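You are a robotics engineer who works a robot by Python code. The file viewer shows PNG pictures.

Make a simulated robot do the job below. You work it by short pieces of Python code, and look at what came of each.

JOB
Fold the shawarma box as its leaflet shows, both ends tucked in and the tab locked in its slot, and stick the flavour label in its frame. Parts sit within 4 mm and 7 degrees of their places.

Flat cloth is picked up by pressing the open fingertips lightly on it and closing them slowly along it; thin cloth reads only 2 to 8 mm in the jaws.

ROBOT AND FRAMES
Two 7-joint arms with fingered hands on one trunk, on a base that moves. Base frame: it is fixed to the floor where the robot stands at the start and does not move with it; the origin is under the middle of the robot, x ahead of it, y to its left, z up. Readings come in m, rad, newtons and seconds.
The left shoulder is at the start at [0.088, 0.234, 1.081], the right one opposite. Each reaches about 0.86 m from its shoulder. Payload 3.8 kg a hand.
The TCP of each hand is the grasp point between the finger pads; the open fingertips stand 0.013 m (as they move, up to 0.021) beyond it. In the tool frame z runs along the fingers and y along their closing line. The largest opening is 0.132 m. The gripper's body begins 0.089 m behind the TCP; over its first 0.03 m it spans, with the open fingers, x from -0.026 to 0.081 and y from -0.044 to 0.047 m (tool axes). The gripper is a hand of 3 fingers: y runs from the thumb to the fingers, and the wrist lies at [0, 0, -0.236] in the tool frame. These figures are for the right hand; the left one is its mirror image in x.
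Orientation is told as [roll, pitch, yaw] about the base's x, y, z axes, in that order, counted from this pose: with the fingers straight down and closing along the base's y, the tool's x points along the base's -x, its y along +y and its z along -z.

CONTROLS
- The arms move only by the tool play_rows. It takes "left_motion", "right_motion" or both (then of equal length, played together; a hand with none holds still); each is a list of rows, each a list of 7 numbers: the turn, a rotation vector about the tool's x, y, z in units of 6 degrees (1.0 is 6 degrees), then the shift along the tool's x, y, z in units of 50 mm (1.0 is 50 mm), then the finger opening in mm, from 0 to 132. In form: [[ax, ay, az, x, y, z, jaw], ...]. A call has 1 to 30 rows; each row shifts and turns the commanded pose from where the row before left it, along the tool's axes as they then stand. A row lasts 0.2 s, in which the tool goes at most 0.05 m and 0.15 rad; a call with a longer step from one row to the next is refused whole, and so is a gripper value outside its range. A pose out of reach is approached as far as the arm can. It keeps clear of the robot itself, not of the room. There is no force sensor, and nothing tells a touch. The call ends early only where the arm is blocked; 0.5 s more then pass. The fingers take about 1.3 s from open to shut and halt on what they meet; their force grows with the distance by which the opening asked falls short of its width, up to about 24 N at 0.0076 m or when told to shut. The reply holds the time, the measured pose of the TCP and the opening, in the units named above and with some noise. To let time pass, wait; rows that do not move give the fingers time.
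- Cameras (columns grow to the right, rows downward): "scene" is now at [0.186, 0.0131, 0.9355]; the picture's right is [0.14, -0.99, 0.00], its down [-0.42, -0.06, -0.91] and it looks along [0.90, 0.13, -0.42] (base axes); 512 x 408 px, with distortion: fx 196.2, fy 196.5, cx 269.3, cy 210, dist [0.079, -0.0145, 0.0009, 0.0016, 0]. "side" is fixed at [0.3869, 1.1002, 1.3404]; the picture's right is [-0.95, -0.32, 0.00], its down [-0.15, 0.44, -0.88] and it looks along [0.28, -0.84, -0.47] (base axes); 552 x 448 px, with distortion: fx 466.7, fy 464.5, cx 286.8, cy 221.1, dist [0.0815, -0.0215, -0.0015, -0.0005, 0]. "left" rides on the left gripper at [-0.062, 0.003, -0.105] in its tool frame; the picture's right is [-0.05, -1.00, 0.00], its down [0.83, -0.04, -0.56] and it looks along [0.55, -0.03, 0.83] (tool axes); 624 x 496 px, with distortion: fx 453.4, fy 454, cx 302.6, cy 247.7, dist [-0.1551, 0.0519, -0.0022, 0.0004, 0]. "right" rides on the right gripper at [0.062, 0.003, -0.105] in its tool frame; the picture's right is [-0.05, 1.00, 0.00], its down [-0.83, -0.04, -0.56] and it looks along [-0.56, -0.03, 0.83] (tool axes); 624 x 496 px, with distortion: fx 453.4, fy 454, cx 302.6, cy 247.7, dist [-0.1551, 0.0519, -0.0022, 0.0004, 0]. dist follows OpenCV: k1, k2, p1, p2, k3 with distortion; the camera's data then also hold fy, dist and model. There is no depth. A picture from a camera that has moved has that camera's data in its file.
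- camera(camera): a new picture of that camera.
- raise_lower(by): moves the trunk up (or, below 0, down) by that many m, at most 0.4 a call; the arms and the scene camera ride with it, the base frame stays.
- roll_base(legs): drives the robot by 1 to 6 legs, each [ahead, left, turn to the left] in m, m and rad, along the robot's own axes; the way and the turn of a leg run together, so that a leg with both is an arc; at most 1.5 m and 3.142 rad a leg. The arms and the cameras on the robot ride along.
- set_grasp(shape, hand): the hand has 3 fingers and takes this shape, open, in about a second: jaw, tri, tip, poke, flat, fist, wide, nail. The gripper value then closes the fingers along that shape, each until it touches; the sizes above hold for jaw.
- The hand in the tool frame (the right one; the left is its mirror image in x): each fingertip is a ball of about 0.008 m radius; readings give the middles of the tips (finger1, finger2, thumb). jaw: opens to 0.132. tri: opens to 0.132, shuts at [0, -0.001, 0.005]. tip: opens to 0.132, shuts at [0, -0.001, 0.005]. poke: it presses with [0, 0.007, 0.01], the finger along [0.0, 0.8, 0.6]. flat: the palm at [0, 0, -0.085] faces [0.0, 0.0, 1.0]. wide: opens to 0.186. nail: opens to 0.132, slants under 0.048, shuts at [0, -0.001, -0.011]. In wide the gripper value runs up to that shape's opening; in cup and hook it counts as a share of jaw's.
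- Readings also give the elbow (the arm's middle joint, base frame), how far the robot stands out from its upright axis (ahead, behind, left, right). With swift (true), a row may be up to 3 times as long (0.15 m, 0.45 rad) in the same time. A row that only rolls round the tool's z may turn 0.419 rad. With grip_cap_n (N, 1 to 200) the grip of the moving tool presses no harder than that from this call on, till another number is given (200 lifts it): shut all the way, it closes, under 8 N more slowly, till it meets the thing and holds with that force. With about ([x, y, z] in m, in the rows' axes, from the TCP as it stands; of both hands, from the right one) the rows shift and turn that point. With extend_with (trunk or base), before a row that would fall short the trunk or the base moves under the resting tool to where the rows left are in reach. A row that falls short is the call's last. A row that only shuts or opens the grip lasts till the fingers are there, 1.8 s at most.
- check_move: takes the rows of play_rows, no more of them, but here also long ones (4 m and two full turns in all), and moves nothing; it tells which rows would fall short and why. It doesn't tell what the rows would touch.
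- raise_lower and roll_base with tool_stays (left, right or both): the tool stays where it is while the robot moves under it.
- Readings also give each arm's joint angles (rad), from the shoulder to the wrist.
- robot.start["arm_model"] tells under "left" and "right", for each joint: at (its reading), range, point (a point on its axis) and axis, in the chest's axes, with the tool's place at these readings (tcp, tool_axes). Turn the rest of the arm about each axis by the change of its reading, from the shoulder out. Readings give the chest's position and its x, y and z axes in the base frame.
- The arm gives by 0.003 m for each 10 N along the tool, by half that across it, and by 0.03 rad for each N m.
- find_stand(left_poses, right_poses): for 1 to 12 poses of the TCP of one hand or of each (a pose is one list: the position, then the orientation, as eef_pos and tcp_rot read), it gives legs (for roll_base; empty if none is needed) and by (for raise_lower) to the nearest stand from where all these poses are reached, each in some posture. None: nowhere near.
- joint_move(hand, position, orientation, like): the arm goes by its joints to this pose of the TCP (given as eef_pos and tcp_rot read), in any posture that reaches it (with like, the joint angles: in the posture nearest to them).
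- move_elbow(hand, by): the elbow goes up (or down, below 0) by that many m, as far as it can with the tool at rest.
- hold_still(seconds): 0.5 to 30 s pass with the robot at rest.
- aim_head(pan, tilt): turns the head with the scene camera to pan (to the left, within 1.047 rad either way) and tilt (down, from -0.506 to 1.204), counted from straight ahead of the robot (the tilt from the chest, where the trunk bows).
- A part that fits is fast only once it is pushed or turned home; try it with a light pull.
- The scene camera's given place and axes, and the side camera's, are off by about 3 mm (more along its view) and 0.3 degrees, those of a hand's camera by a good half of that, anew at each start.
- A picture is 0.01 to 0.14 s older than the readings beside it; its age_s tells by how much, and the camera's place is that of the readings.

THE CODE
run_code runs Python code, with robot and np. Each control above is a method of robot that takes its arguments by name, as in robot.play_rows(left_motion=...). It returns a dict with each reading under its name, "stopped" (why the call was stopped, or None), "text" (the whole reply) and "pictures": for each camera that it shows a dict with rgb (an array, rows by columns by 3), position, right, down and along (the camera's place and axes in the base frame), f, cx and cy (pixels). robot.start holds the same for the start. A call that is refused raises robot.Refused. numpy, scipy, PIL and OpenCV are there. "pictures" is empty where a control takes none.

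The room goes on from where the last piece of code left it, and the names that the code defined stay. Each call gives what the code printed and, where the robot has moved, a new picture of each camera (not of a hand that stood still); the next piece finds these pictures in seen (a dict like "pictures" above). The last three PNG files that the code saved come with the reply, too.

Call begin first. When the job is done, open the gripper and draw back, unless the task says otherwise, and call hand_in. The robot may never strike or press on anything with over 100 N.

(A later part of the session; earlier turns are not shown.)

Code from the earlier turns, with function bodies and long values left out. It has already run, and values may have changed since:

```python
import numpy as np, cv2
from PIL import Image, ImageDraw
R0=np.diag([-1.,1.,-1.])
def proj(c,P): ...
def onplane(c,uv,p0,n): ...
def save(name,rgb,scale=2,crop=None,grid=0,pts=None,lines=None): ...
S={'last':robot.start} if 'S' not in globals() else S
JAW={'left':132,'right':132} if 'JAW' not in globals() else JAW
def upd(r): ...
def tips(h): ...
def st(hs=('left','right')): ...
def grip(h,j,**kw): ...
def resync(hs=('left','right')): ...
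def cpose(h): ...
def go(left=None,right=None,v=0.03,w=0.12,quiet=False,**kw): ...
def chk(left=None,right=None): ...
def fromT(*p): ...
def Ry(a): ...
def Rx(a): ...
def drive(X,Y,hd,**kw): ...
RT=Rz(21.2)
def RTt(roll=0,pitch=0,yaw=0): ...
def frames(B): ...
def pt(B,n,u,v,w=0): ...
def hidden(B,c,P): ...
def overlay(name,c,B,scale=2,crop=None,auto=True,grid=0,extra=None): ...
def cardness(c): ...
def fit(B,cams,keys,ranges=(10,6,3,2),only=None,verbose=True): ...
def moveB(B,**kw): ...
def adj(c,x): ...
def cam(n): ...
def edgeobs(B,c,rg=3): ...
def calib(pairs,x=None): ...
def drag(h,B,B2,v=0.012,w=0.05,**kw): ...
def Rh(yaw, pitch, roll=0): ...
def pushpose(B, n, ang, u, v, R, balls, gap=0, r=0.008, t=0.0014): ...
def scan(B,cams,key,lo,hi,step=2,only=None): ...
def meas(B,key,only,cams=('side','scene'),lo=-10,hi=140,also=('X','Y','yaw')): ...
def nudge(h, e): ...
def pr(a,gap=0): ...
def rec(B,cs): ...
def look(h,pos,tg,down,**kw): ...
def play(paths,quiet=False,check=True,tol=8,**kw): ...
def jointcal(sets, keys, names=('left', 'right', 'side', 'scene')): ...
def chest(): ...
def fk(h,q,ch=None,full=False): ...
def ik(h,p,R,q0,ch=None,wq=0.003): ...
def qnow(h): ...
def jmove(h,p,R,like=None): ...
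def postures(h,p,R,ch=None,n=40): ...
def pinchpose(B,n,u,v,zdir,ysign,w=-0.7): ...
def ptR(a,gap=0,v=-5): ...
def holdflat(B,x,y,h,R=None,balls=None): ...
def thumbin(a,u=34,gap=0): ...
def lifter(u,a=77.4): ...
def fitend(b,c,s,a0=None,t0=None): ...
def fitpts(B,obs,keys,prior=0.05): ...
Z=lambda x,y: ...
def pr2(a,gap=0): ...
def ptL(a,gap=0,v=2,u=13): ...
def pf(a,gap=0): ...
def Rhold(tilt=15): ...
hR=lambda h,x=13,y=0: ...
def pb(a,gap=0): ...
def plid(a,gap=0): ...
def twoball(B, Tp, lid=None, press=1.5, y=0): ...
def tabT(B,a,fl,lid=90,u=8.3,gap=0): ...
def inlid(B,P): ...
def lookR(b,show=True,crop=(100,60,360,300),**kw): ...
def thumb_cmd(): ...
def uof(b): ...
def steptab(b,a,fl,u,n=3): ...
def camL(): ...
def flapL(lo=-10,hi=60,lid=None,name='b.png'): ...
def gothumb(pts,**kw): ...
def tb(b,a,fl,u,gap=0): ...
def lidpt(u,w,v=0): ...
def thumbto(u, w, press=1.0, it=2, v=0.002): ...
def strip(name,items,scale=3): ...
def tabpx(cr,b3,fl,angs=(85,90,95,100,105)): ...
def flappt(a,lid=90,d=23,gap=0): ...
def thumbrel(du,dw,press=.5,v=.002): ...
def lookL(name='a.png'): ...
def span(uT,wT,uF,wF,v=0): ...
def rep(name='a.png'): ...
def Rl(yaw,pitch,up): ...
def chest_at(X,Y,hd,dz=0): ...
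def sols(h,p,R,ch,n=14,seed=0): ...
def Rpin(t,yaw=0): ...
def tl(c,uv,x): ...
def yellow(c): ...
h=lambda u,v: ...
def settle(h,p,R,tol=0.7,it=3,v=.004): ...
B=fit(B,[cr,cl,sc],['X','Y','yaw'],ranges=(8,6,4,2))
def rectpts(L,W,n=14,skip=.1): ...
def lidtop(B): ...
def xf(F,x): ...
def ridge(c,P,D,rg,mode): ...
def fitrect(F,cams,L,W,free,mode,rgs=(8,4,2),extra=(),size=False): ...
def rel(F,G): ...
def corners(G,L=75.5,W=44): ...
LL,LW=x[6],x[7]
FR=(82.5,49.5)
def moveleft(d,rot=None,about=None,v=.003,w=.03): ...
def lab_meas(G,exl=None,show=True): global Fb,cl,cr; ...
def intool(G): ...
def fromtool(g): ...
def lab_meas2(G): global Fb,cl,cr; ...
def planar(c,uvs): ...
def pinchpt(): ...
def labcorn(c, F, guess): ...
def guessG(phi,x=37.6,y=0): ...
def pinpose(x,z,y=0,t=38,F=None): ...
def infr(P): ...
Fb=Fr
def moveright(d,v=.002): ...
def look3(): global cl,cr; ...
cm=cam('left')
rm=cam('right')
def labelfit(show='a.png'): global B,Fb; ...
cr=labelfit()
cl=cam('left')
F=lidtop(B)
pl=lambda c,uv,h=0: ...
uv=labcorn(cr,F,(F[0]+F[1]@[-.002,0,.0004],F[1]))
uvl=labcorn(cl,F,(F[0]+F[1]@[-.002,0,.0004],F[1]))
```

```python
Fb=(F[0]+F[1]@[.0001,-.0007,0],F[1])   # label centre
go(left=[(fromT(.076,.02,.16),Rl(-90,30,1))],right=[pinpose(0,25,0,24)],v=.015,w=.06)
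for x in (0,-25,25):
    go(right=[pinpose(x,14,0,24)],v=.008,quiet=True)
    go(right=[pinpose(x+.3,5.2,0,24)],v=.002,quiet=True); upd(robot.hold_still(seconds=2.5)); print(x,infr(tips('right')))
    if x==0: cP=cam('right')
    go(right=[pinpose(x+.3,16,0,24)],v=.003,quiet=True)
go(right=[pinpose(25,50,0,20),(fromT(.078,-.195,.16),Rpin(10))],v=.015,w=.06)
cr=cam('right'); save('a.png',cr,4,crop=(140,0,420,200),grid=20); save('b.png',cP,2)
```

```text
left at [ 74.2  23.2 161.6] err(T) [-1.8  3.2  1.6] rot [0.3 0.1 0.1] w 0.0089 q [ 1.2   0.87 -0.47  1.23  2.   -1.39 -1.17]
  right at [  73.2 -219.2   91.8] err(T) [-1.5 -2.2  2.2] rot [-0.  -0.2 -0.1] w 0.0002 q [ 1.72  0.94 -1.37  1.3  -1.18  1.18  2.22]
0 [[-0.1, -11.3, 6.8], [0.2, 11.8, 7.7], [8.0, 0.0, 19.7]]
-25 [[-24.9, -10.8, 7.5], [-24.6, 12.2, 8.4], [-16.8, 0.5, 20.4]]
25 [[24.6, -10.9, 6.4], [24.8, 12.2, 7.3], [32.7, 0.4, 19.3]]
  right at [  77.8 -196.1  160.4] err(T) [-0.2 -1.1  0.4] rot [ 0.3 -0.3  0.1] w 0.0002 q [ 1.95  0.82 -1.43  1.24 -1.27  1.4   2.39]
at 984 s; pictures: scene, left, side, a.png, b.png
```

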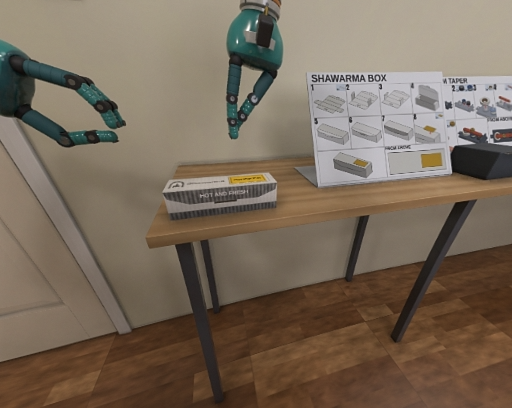

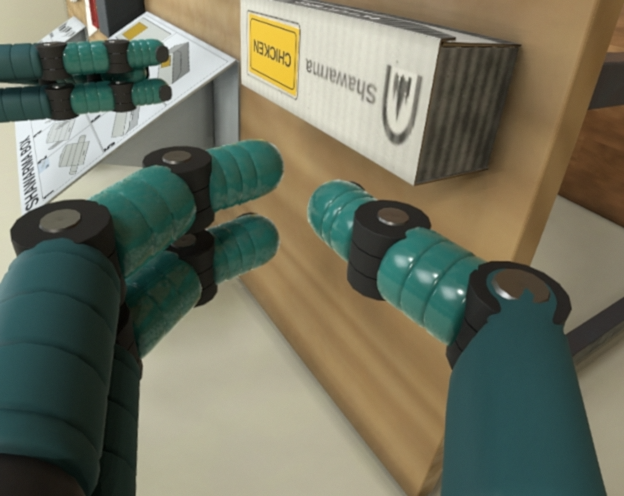

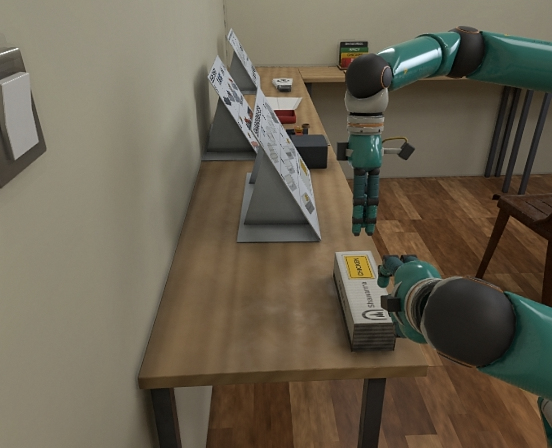

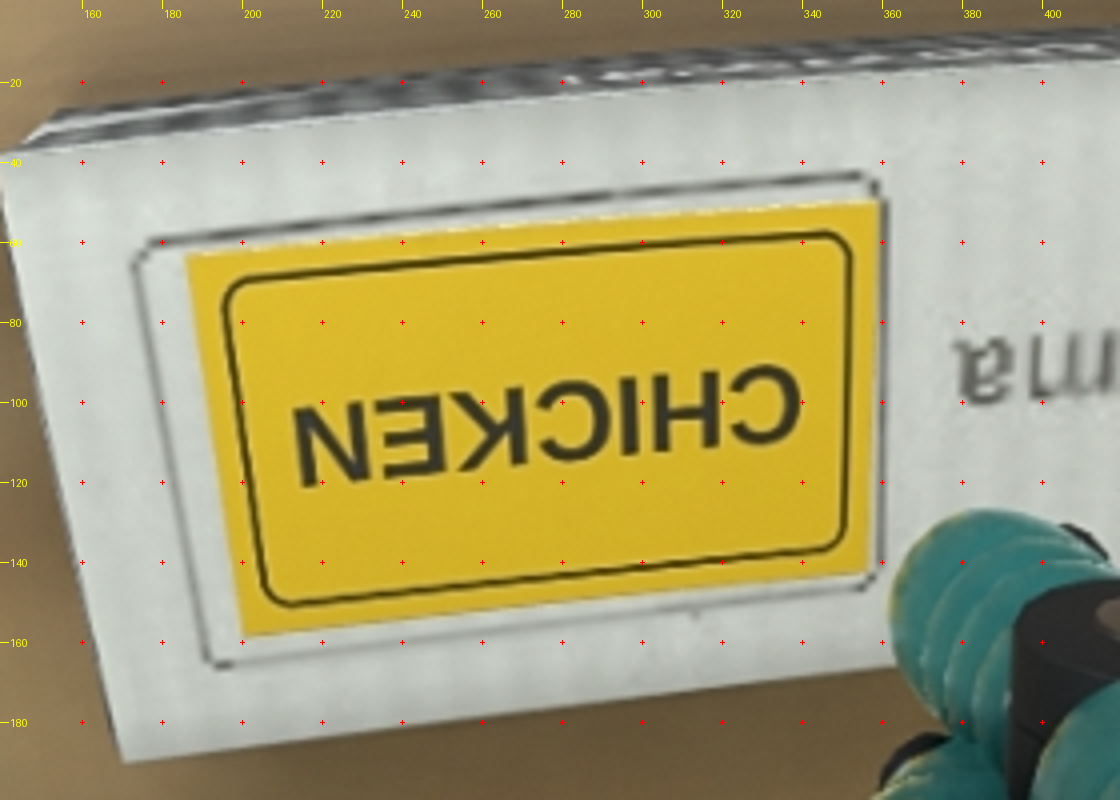

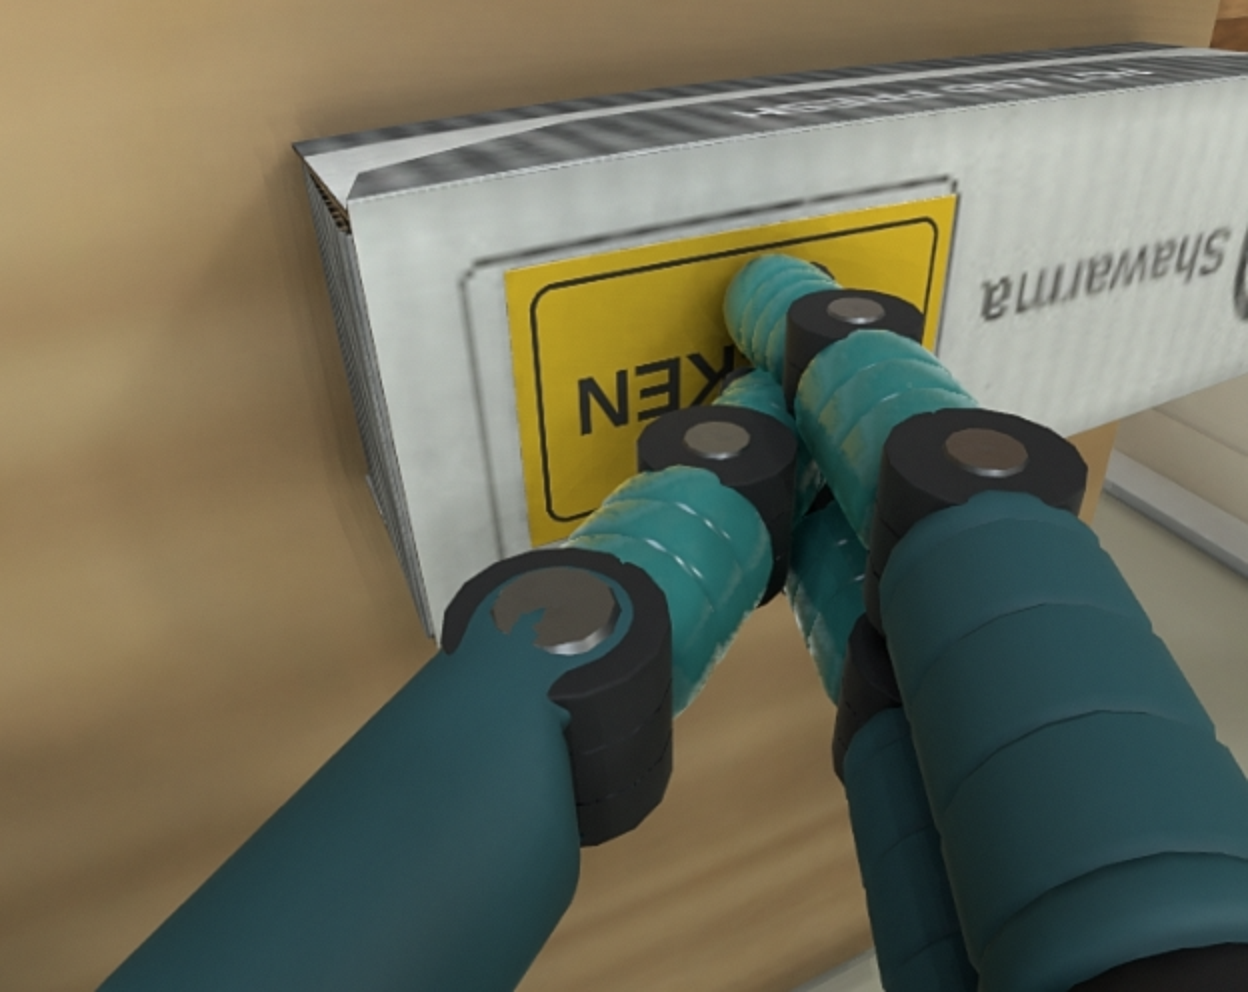

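```python
B=fit(B,[cr,cam('side'),cam('scene'),cam('left')],['X','Y','yaw'],ranges=(6,4,2))
Rg=Rh(-90+B['yaw'],25); print(np.round(RT.T@Rg,2))
Pg=pt(B,'base',-.5,84,25)
W=[(fromT(.076,.04,.14),Rg,100.),(Pg-Rg[:,2]*.05,Rg),(Pg,Rg)]
chk(left=W)
```

```text
{'X': 76.6, 'Y': -137.2, 'yaw': 0.2} n 1337 med 0.48
[[-0.    1.    0.  ]
 [ 0.42  0.   -0.91]
 [-0.91  0.   -0.42]]
every row is in reach
left fingertips at the last pose, as now bent (base frame): [[0.455, 0.494, 0.835], [0.452, 0.504, 0.813], [0.43, 0.491, 0.824]]
at 984 s; pictures: scene, side
```

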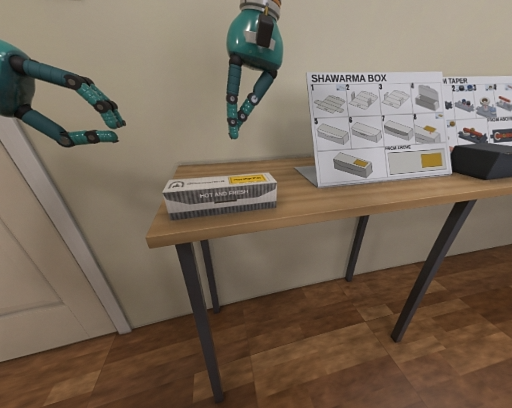

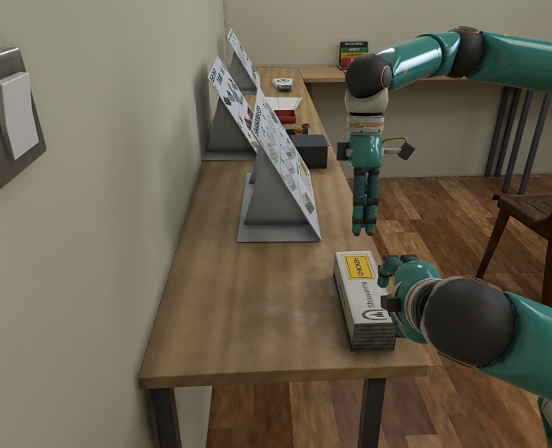

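```python
go(left=W[:1],v=.02,w=.12); print(S['last']['left_gripper_width'])
go(left=W[1:],v=.012,w=.08)
grip('left',55,grip_cap_n=7); upd(robot.hold_still(seconds=2)); print(S['last']['left_gripper_width'])
l0=cam('left')
go(right=[pinpose(-8,30,0,24),pinpose(-8,13,0,24)],v=.012,w=.06)
go(right=[pinpose(-8,6.8,0,24)],v=.002,quiet=True); print(infr(tips('right'))); r0=cam('right'); l1=cam('left')
go(right=[pinpose(-4,6.8,0,24)],v=.001,quiet=True); upd(robot.hold_still(seconds=.6)); print(infr(tips('right'))); r1=cam('right'); l2=cam('left')
strip('a.png',[(r0,(130,40,560,260)),(r1,(130,40,560,260))],2)
strip('b.png',[(l1,(200,0,420,200)),(l2,(200,0,420,200))],3)
```

```text
left at [ 74.5  42.5 139.3] err(T) [-1.5  2.5 -0.7] rot [ 0.1 -0.  -0. ] w 0.0977 q [ 1.19  0.94 -0.62  1.15  2.24 -1.31  0.2 ]
0.0977
  left at [ 74.5 -51.4  25.9] err(T) [-1.4  1.8 -0. ] rot [ 0.1 -0.  -0. ] w 0.0979 q [ 1.15  0.68 -0.72  1.03  2.14 -1.14  0.09]
0.0648
  right at [  75.2 -209.6   80. ] err(T) [ 0.7 -0.6  2.4] rot [0.  0.1 0. ] w 0.0002 q [ 1.7   0.9  -1.35  1.28 -1.2   1.18  2.22]
[[-7.9, -11.3, 7.3], [-7.7, 11.8, 8.1], [0.2, 0.2, 20.1]]
[[-3.9, -10.8, 7.0], [-3.8, 12.3, 7.8], [4.1, 0.7, 19.9]]
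at 999 s; pictures: scene, right, left, side, a.png, b.png
```

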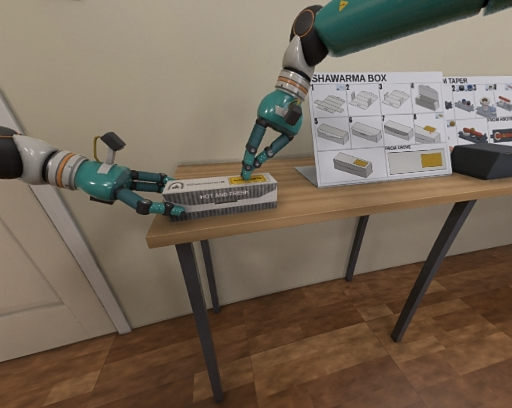

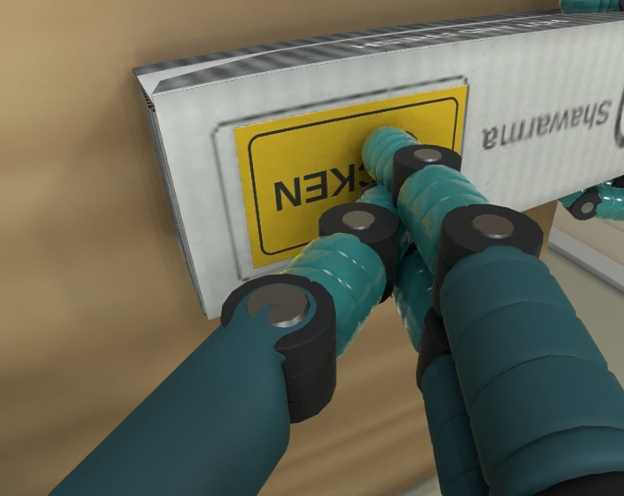

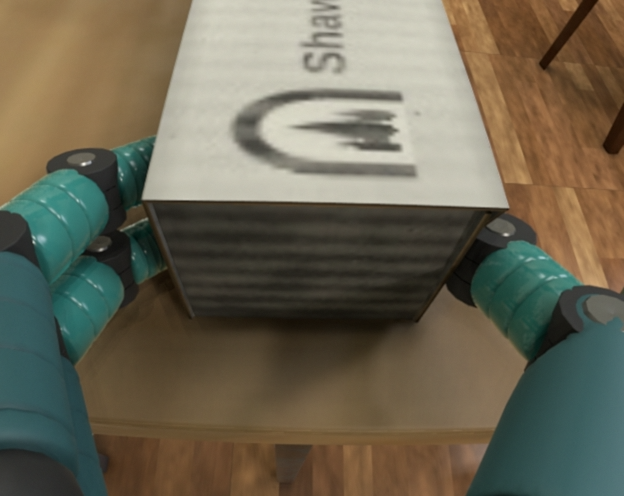

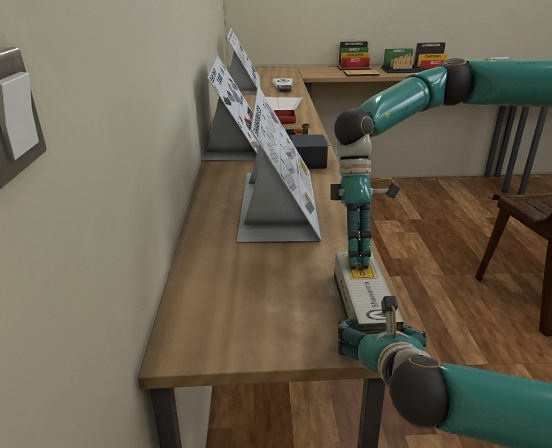

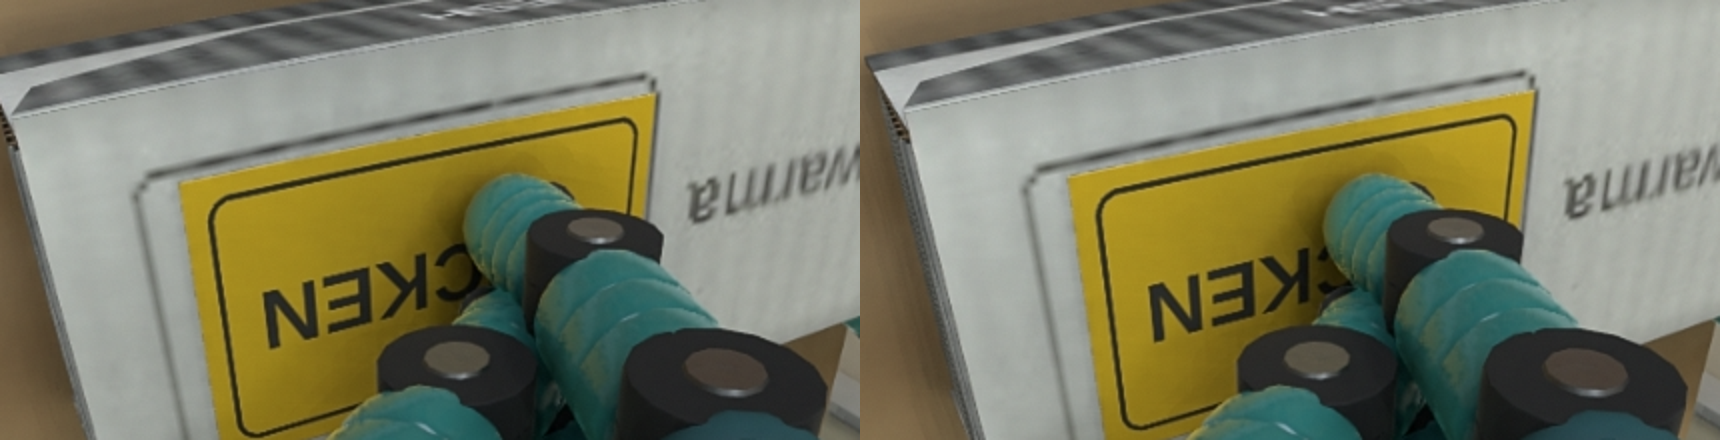

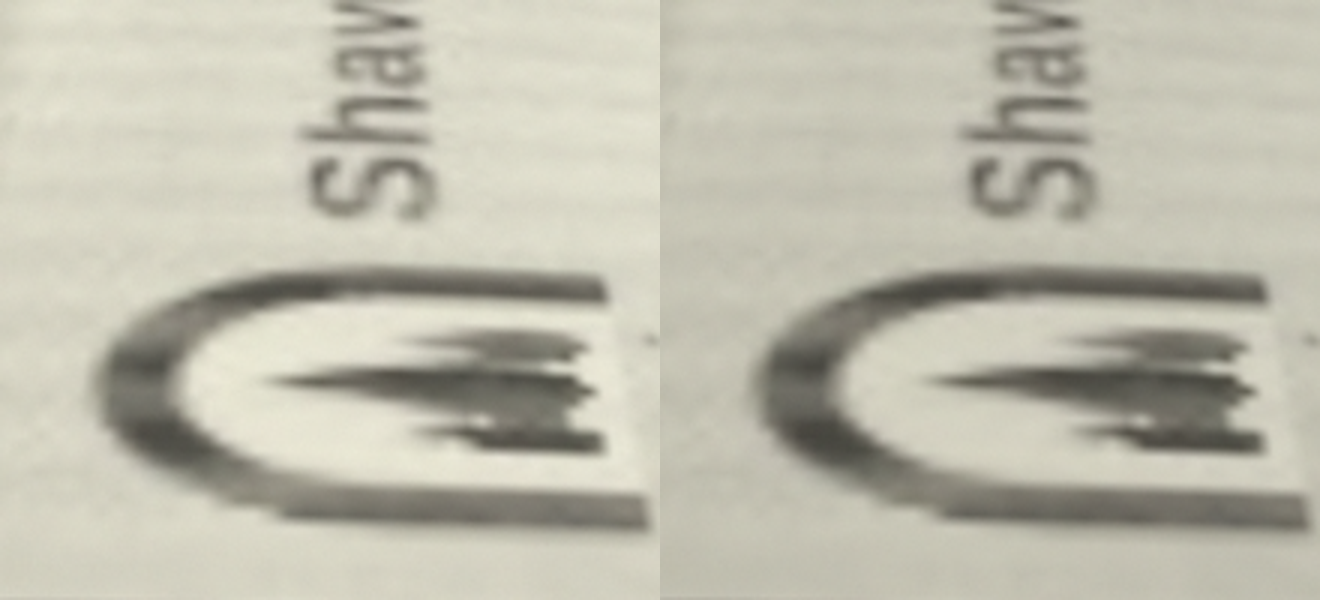

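```python
go(right=[pinpose(-4,4.3,0,24)],v=.002,quiet=True); upd(robot.hold_still(seconds=2)); print(infr(tips('right'))); r0=cam('right'); l1=cam('left')
go(right=[pinpose(0.5,4.3,0,24)],v=.001,quiet=True); upd(robot.hold_still(seconds=1)); print(infr(tips('right'))); r1=cam('right'); l2=cam('left')
strip('a.png',[(r0,(130,40,560,260)),(r1,(130,40,560,260))],2)
strip('b.png',[(l1,(120,100,520,340)),(l2,(120,100,520,340))],2)
```

```text
[[-5.8, -10.2, 5.6], [-5.6, 12.9, 6.4], [2.3, 1.2, 18.4]]
[[0.0, -11.0, 5.9], [-0.6, 12.8, 6.2], [6.3, 0.8, 19.8]]
at 1004 s; pictures: scene, side, a.png, b.png
```

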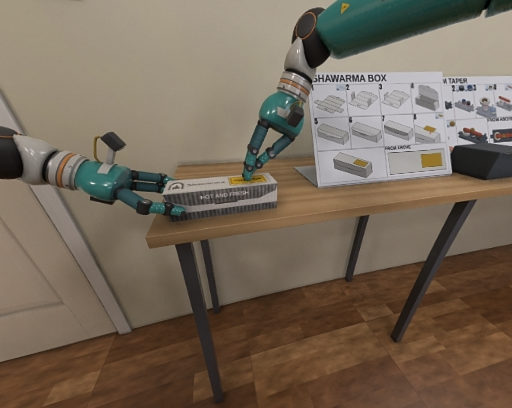

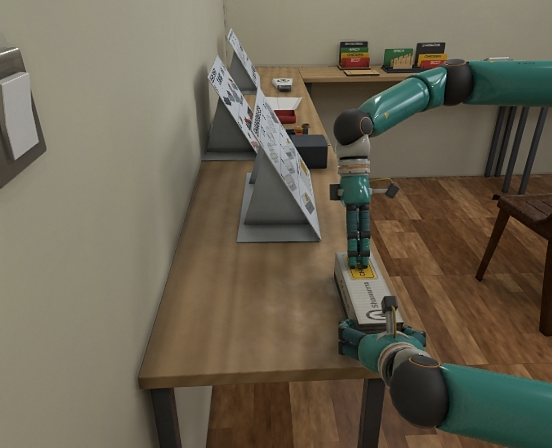

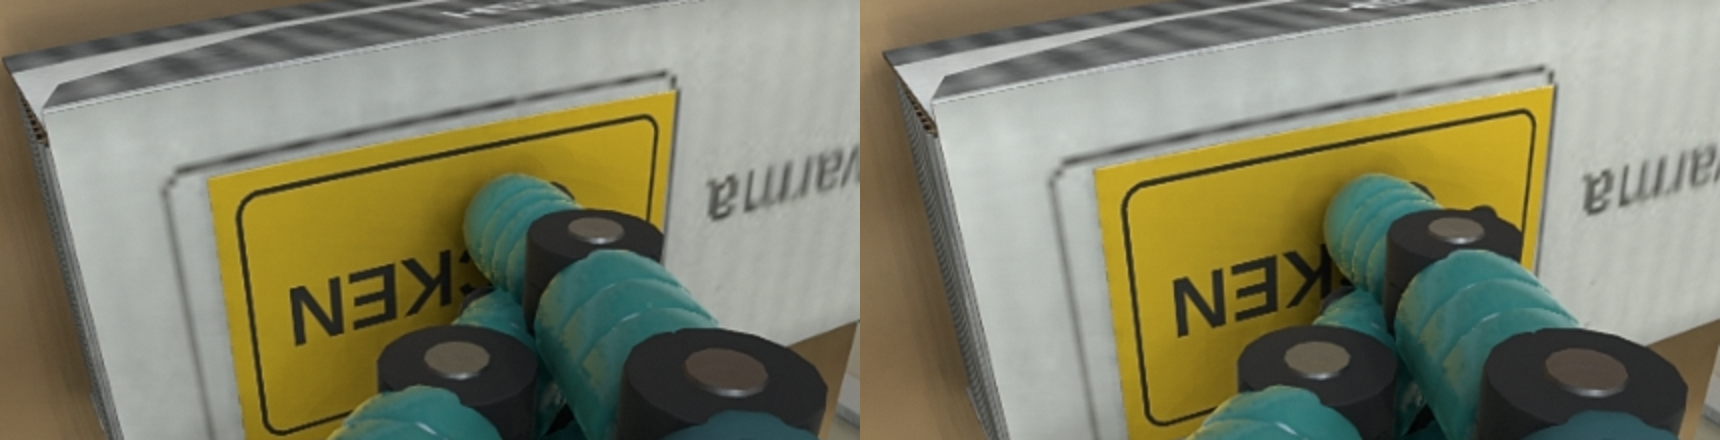

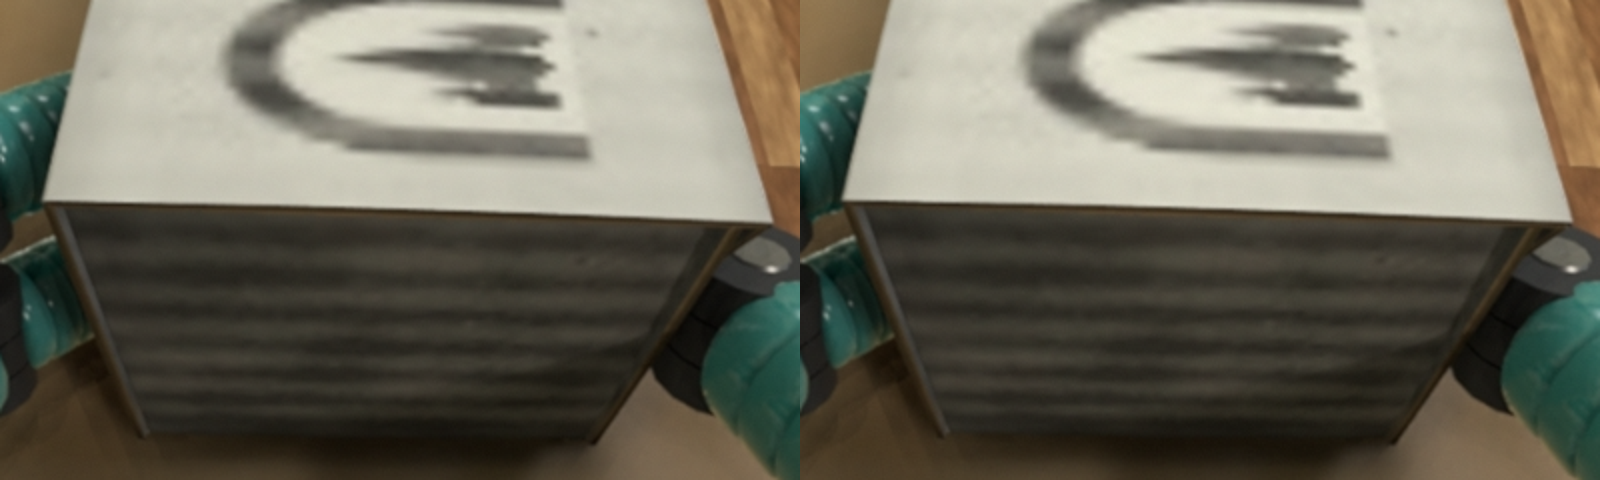

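```python
go(right=[pinpose(.5,16,0,24)],v=.003,quiet=True)
grip('left',100,grip_cap_n=200); upd(robot.hold_still(seconds=.6))
p,R=cpose('left')
go(left=[(p-R[:,2]*.06,R),(p-R[:,2]*.08+[0,0,.02],R)],right=[pinpose(10,50,0,24),(fromT(.05,-.265,.13),Rpin(40))],v=.012,w=.06)
upd(robot.hold_still(seconds=10))
cr=cam('right'); cl=cam('left'); cs=cam('side'); sc=cam('scene')
B0=moveB(B,front=90,back=90,lid=89,flap=91,endL=90,endR=90)
Bf=fit(B0,[cr,cl,cs,sc],['X','Y','yaw'],ranges=(8,4,2))
Bf=fit(Bf,[cr,cl,cs,sc],['X','Y','yaw','front','back','lid','flap','endL','endR'],ranges=(4,3,2))
overlay('a.png',cr,Bf); overlay('b.png',cl,Bf)
```

```text
left at [74.3 22.1 78.3] err(T) [-1.2  2.8 -1.4] rot [ 0.1 -0.   0. ] w 0.0996 q [ 1.14  0.86 -0.66  1.1   2.22 -1.26  0.12]
  right at [  50.3 -264.4  131.9] err(T) [0.3 0.6 1.9] rot [ 0.  -0.2 -0.1] w 0.0002 q [ 1.56  1.17 -1.2   1.43 -0.94  1.13  2.01]
{'X': 73.0, 'Y': -138.4, 'yaw': 1.0} n 1197 med 0.48
{'X': 73.5, 'Y': -137.1, 'yaw': 1.4, 'front': 88.2, 'back': 90.7, 'lid': 88.9, 'flap': 89.1, 'endL': 93.2, 'endR': 86.4} n 1284 med 0.39
at 1019 s; pictures: scene, right, left, side, a.png, b.png
```

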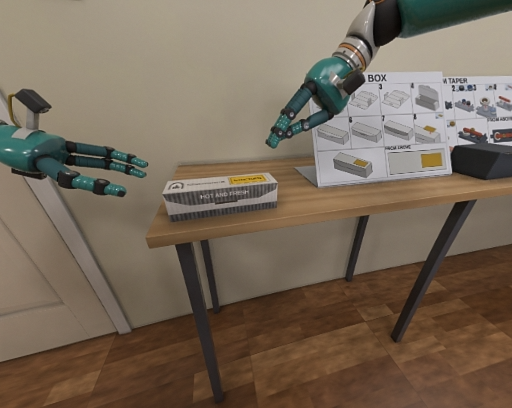

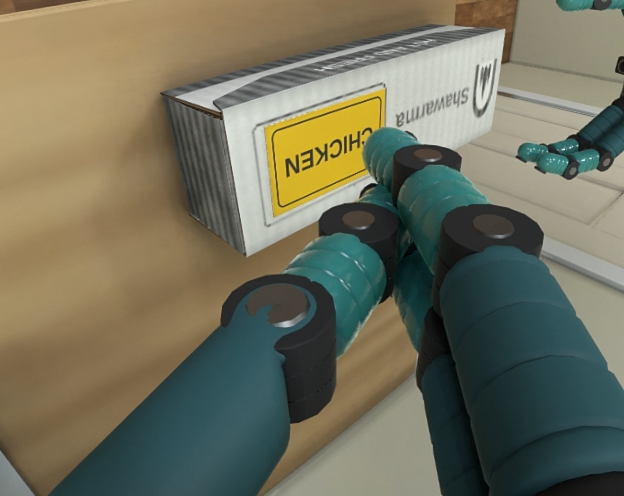

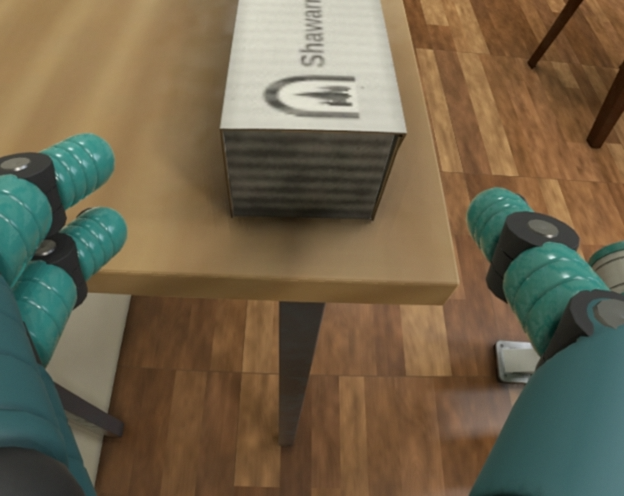

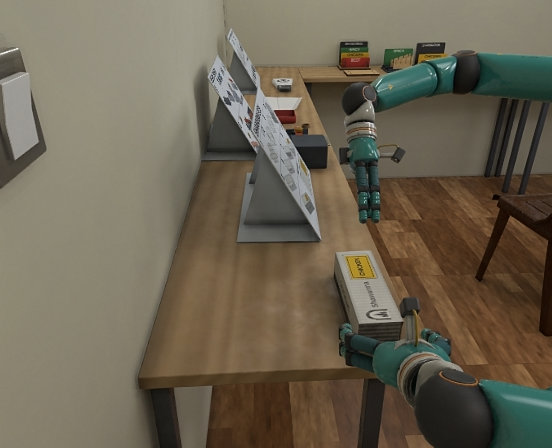

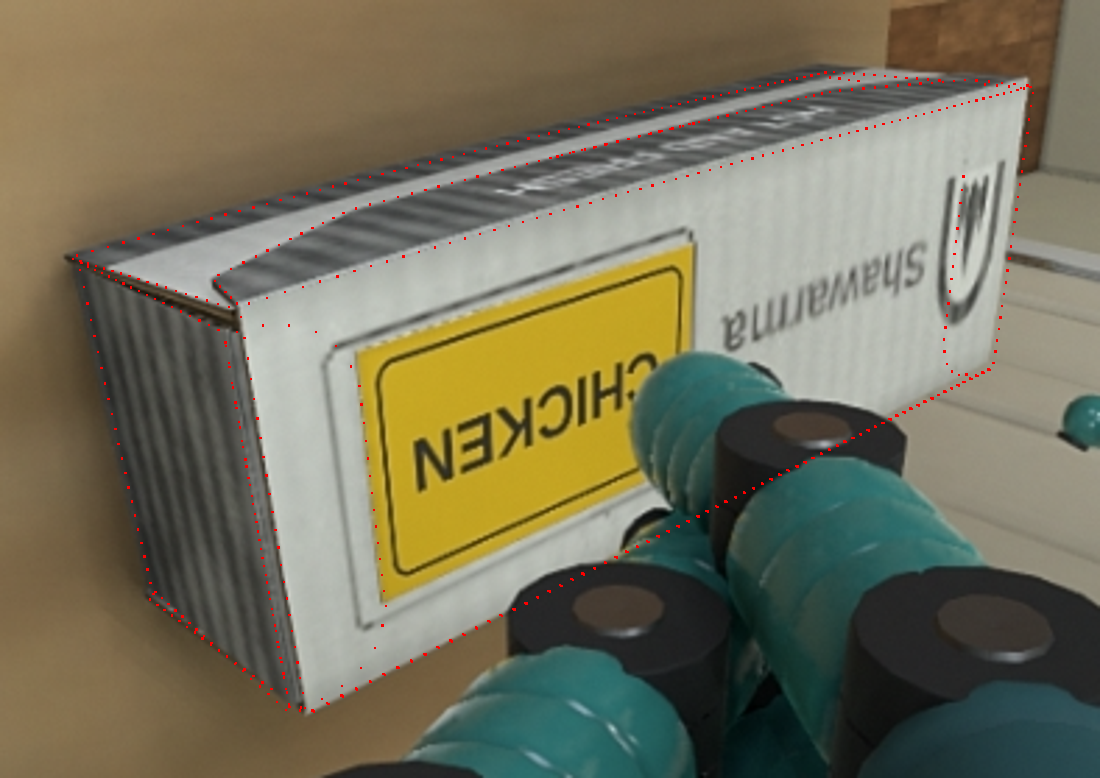

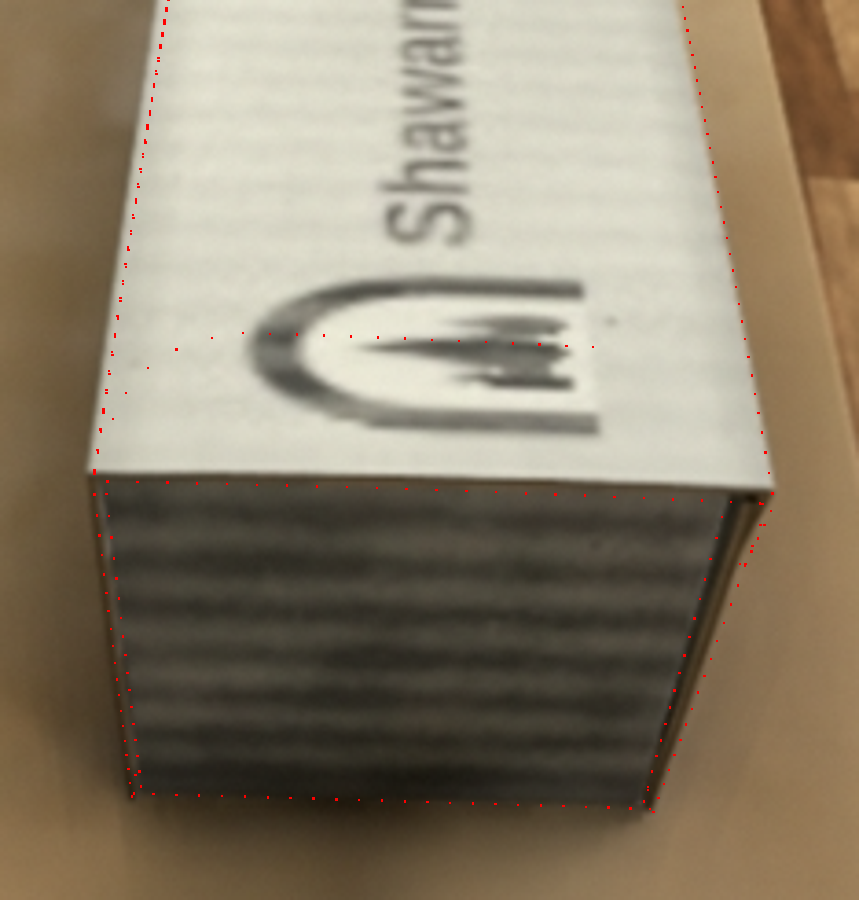

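```python
B=moveB(Bf,endL=91,endR=88,front=89.3,flap=91)
p,R=cpose('right'); go(right=[(fromT(-.0,-.27,.15),Rpin(10))],v=.02,w=.1)
r=upd(robot.set_grasp(shape='jaw',hand='right')); JAW['right']=132.; resync(('right',)); print(r['right_gripper_width'])
Rc=RT@Ry(-30)@R0; print(np.round(RT.T@Rc,2))
Pc=pt(B,'base',-66,-107,72)
chk(right=[(Pc,Rc)])
```

```text
right at [   0.8 -270.2  149.8] err(T) [ 0.8 -0.2 -0.2] rot [-0.  -0.1 -0.2] w 0.0002 q [ 1.86  1.15 -1.4   1.7  -1.3   1.35  2.51]
0.1315
[[-0.87  0.    0.5 ]
 [ 0.    1.   -0.  ]
 [-0.5   0.   -0.87]]
every row is in reach
right fingertips at the last pose, as now bent (base frame): [[0.417, 0.357, 0.862], [0.436, 0.366, 0.874], [0.478, 0.229, 0.868]]
at 1022 s; pictures: scene, right, side
```

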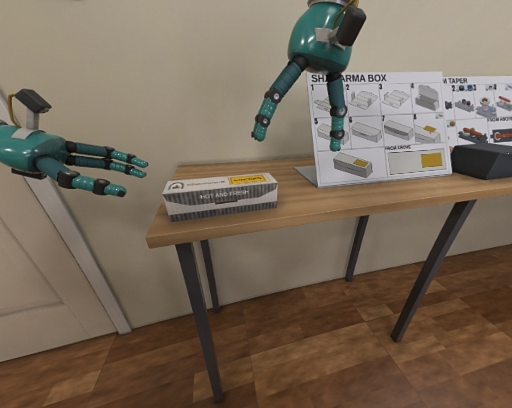

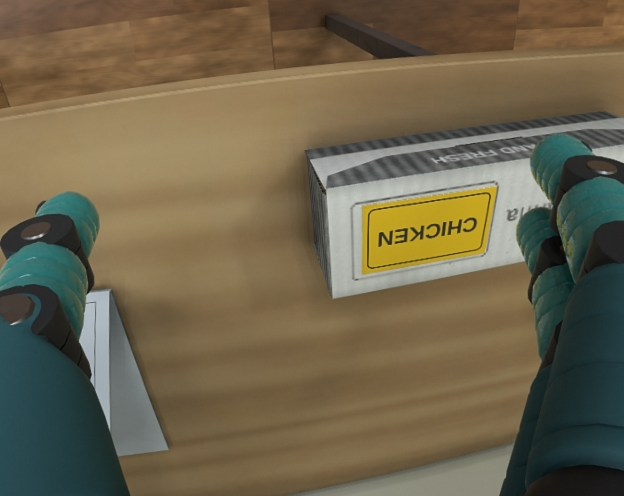

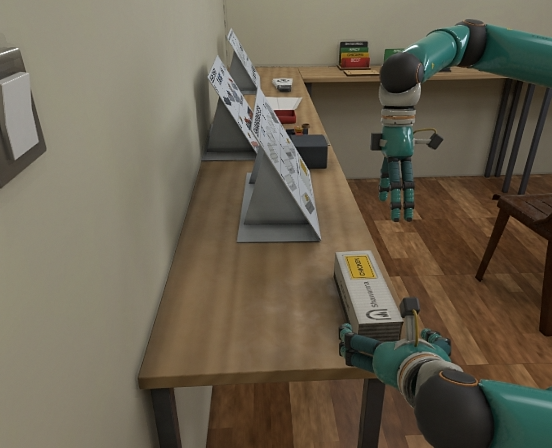

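```python
Pc=pt(B,'base',-73,-112,70)
go(right=[(Pc+RT@[-.02,0,.02],Rc),(Pc,Rc)],v=.015,w=.08)
cr=cam('right'); Bc=fit(B,[cr],['X','Y','yaw'],ranges=(8,4,2))
u=proj(cr,np.array([pt(Bc,'base',-34,-106,0),pt(Bc,'base',34,-106,58)])); print(u, np.round((cr['position']-frames(Bc)['base'][0])@frames(Bc)['base'][1]*1000,1))
m=u.mean(0).astype(int); cp=(m[0]-45,int(u[0,1])-20,m[0]+55,int(u[1,1])+20)
save('a.png',cr,5,crop=cp,grid=10); overlay('b.png',cr,Bc,auto=False,scale=2)
```

```text
right at [   4.6 -251.8   71.1] err(T) [ 1.4 -0.9  0.2] rot [ 0.1 -0.   0.2] w 0.1314 q [ 1.31  0.98 -1.    2.11 -2.32  1.54  2.91]
{'X': 72.6, 'Y': -137.1, 'yaw': 1.8} n 188 med 0.49
[[320.8644 119.8183]
 [331.3676 305.9333]] [-178.6 -106.   130.2]
at 1024 s; pictures: scene, right, side, a.png, b.png
```

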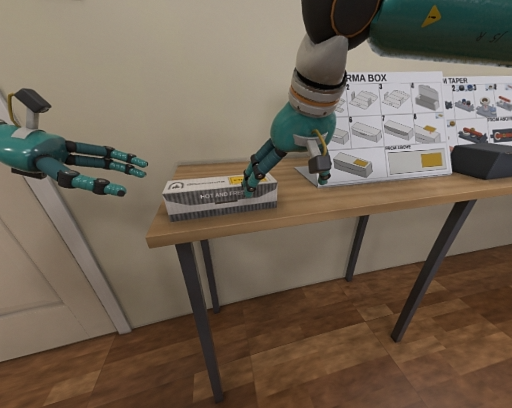

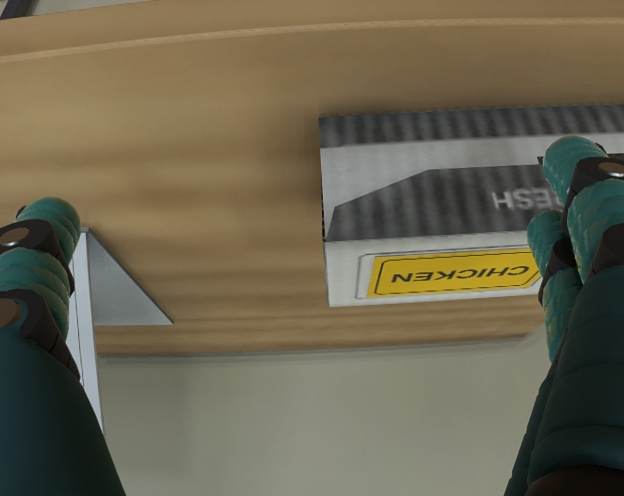

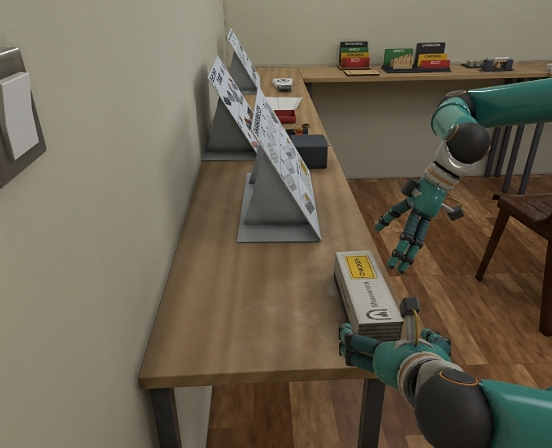

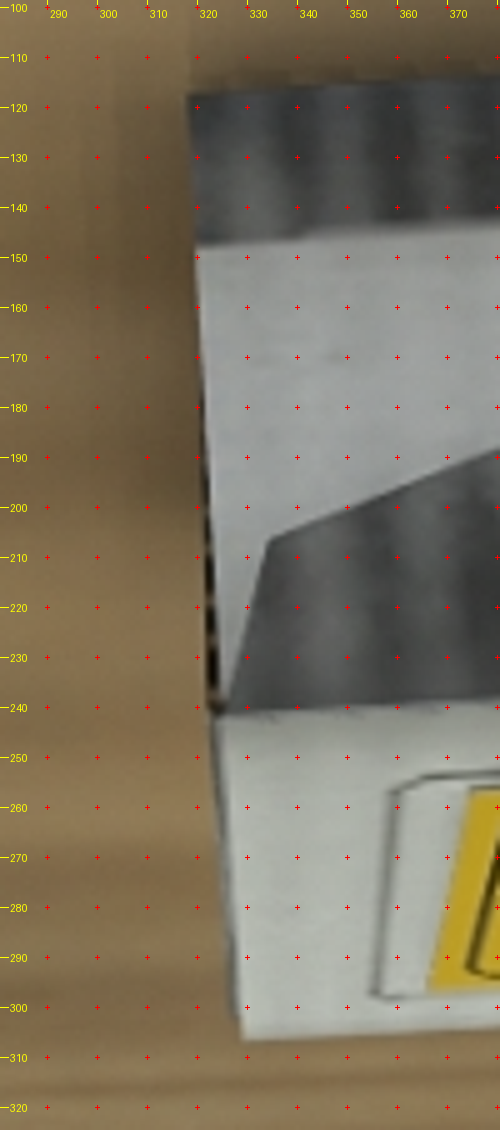

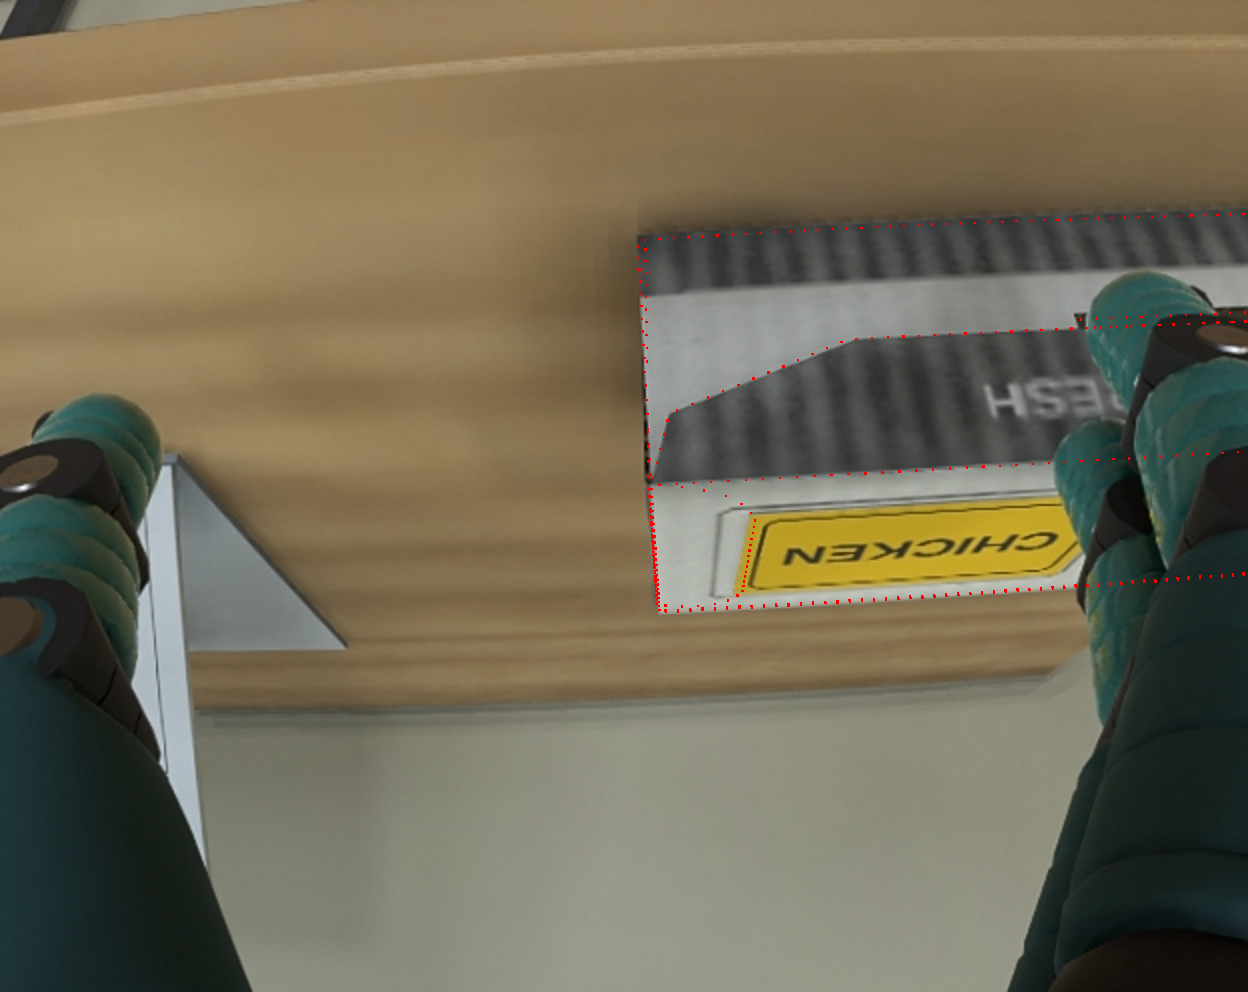

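```python
go(right=[(Pc+RT@[-.02,0,.03],Rc),(fromT(-.04,-.28,.2),RTt(yaw=0))],v=.02,w=.1)
p,R=cpose('left'); go(left=[(fromT(.03,.1,.18),R,132.)],v=.025)
drive(-.62,-.11,0); resync()
upd(robot.hold_still(seconds=10))
cs=cam('side'); s0=robot.start['pictures']['side']
a=np.asarray(s0['rgb']).astype(float); b_=np.asarray(cs['rgb']).astype(float); b_*=np.median(a[:,:150]/ (b_[:,:150]+1e-6),axis=(0,1))
Image.fromarray(np.hstack([a,b_,np.abs(a-b_)*3]).clip(0,255).astype(np.uint8)).save('a.png')
save('b.png',cs,6,crop=(310,235,430,365)); save('c.png',cam('scene'),8,crop=(150,140,300,230))
st()
```

```text
right at [ -41.3 -279.4  200.5] err(T) [-1.3  0.6  0.5] rot [ 0.3  0.1 -0.2] w 0.1314 q [ 1.68  1.07 -0.94  1.83 -1.47  1.81  2.72]
  left at [ 29.2 101.2 179.5] err(T) [-0.8  1.2 -0.5] rot [ 0.2 -0.   0. ] w 0.1309 q [ 1.07  1.15 -0.53  1.35  2.35 -1.34  0.25]
base T [-0.618  -0.1056] 0.17132575837970507
left [0.2456, 0.5869, 0.9806] [  0.1 -64.8 -68.7] w 0.131 jaw q [1.072, 1.15, -0.532, 1.349, 2.353, -1.344, 0.246] elb [-0.1261, 0.7378, 1.0545]
right [0.3173, 0.2072, 1.0008] [ 0.2 -0.2 21.3] w 0.1314 jaw q [1.677, 1.07, -0.941, 1.831, -1.47, 1.813, 2.716] elb [0.2738, -0.0773, 1.1634]
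t 1039.6 base [-0.1872, 0.197, 0.373] chest [-0.1687, 0.2008, 1.1338] trunk [-0.431, 0.05]
at 1040 s; pictures: scene, right, left, side, a.png, b.png, c.png
```

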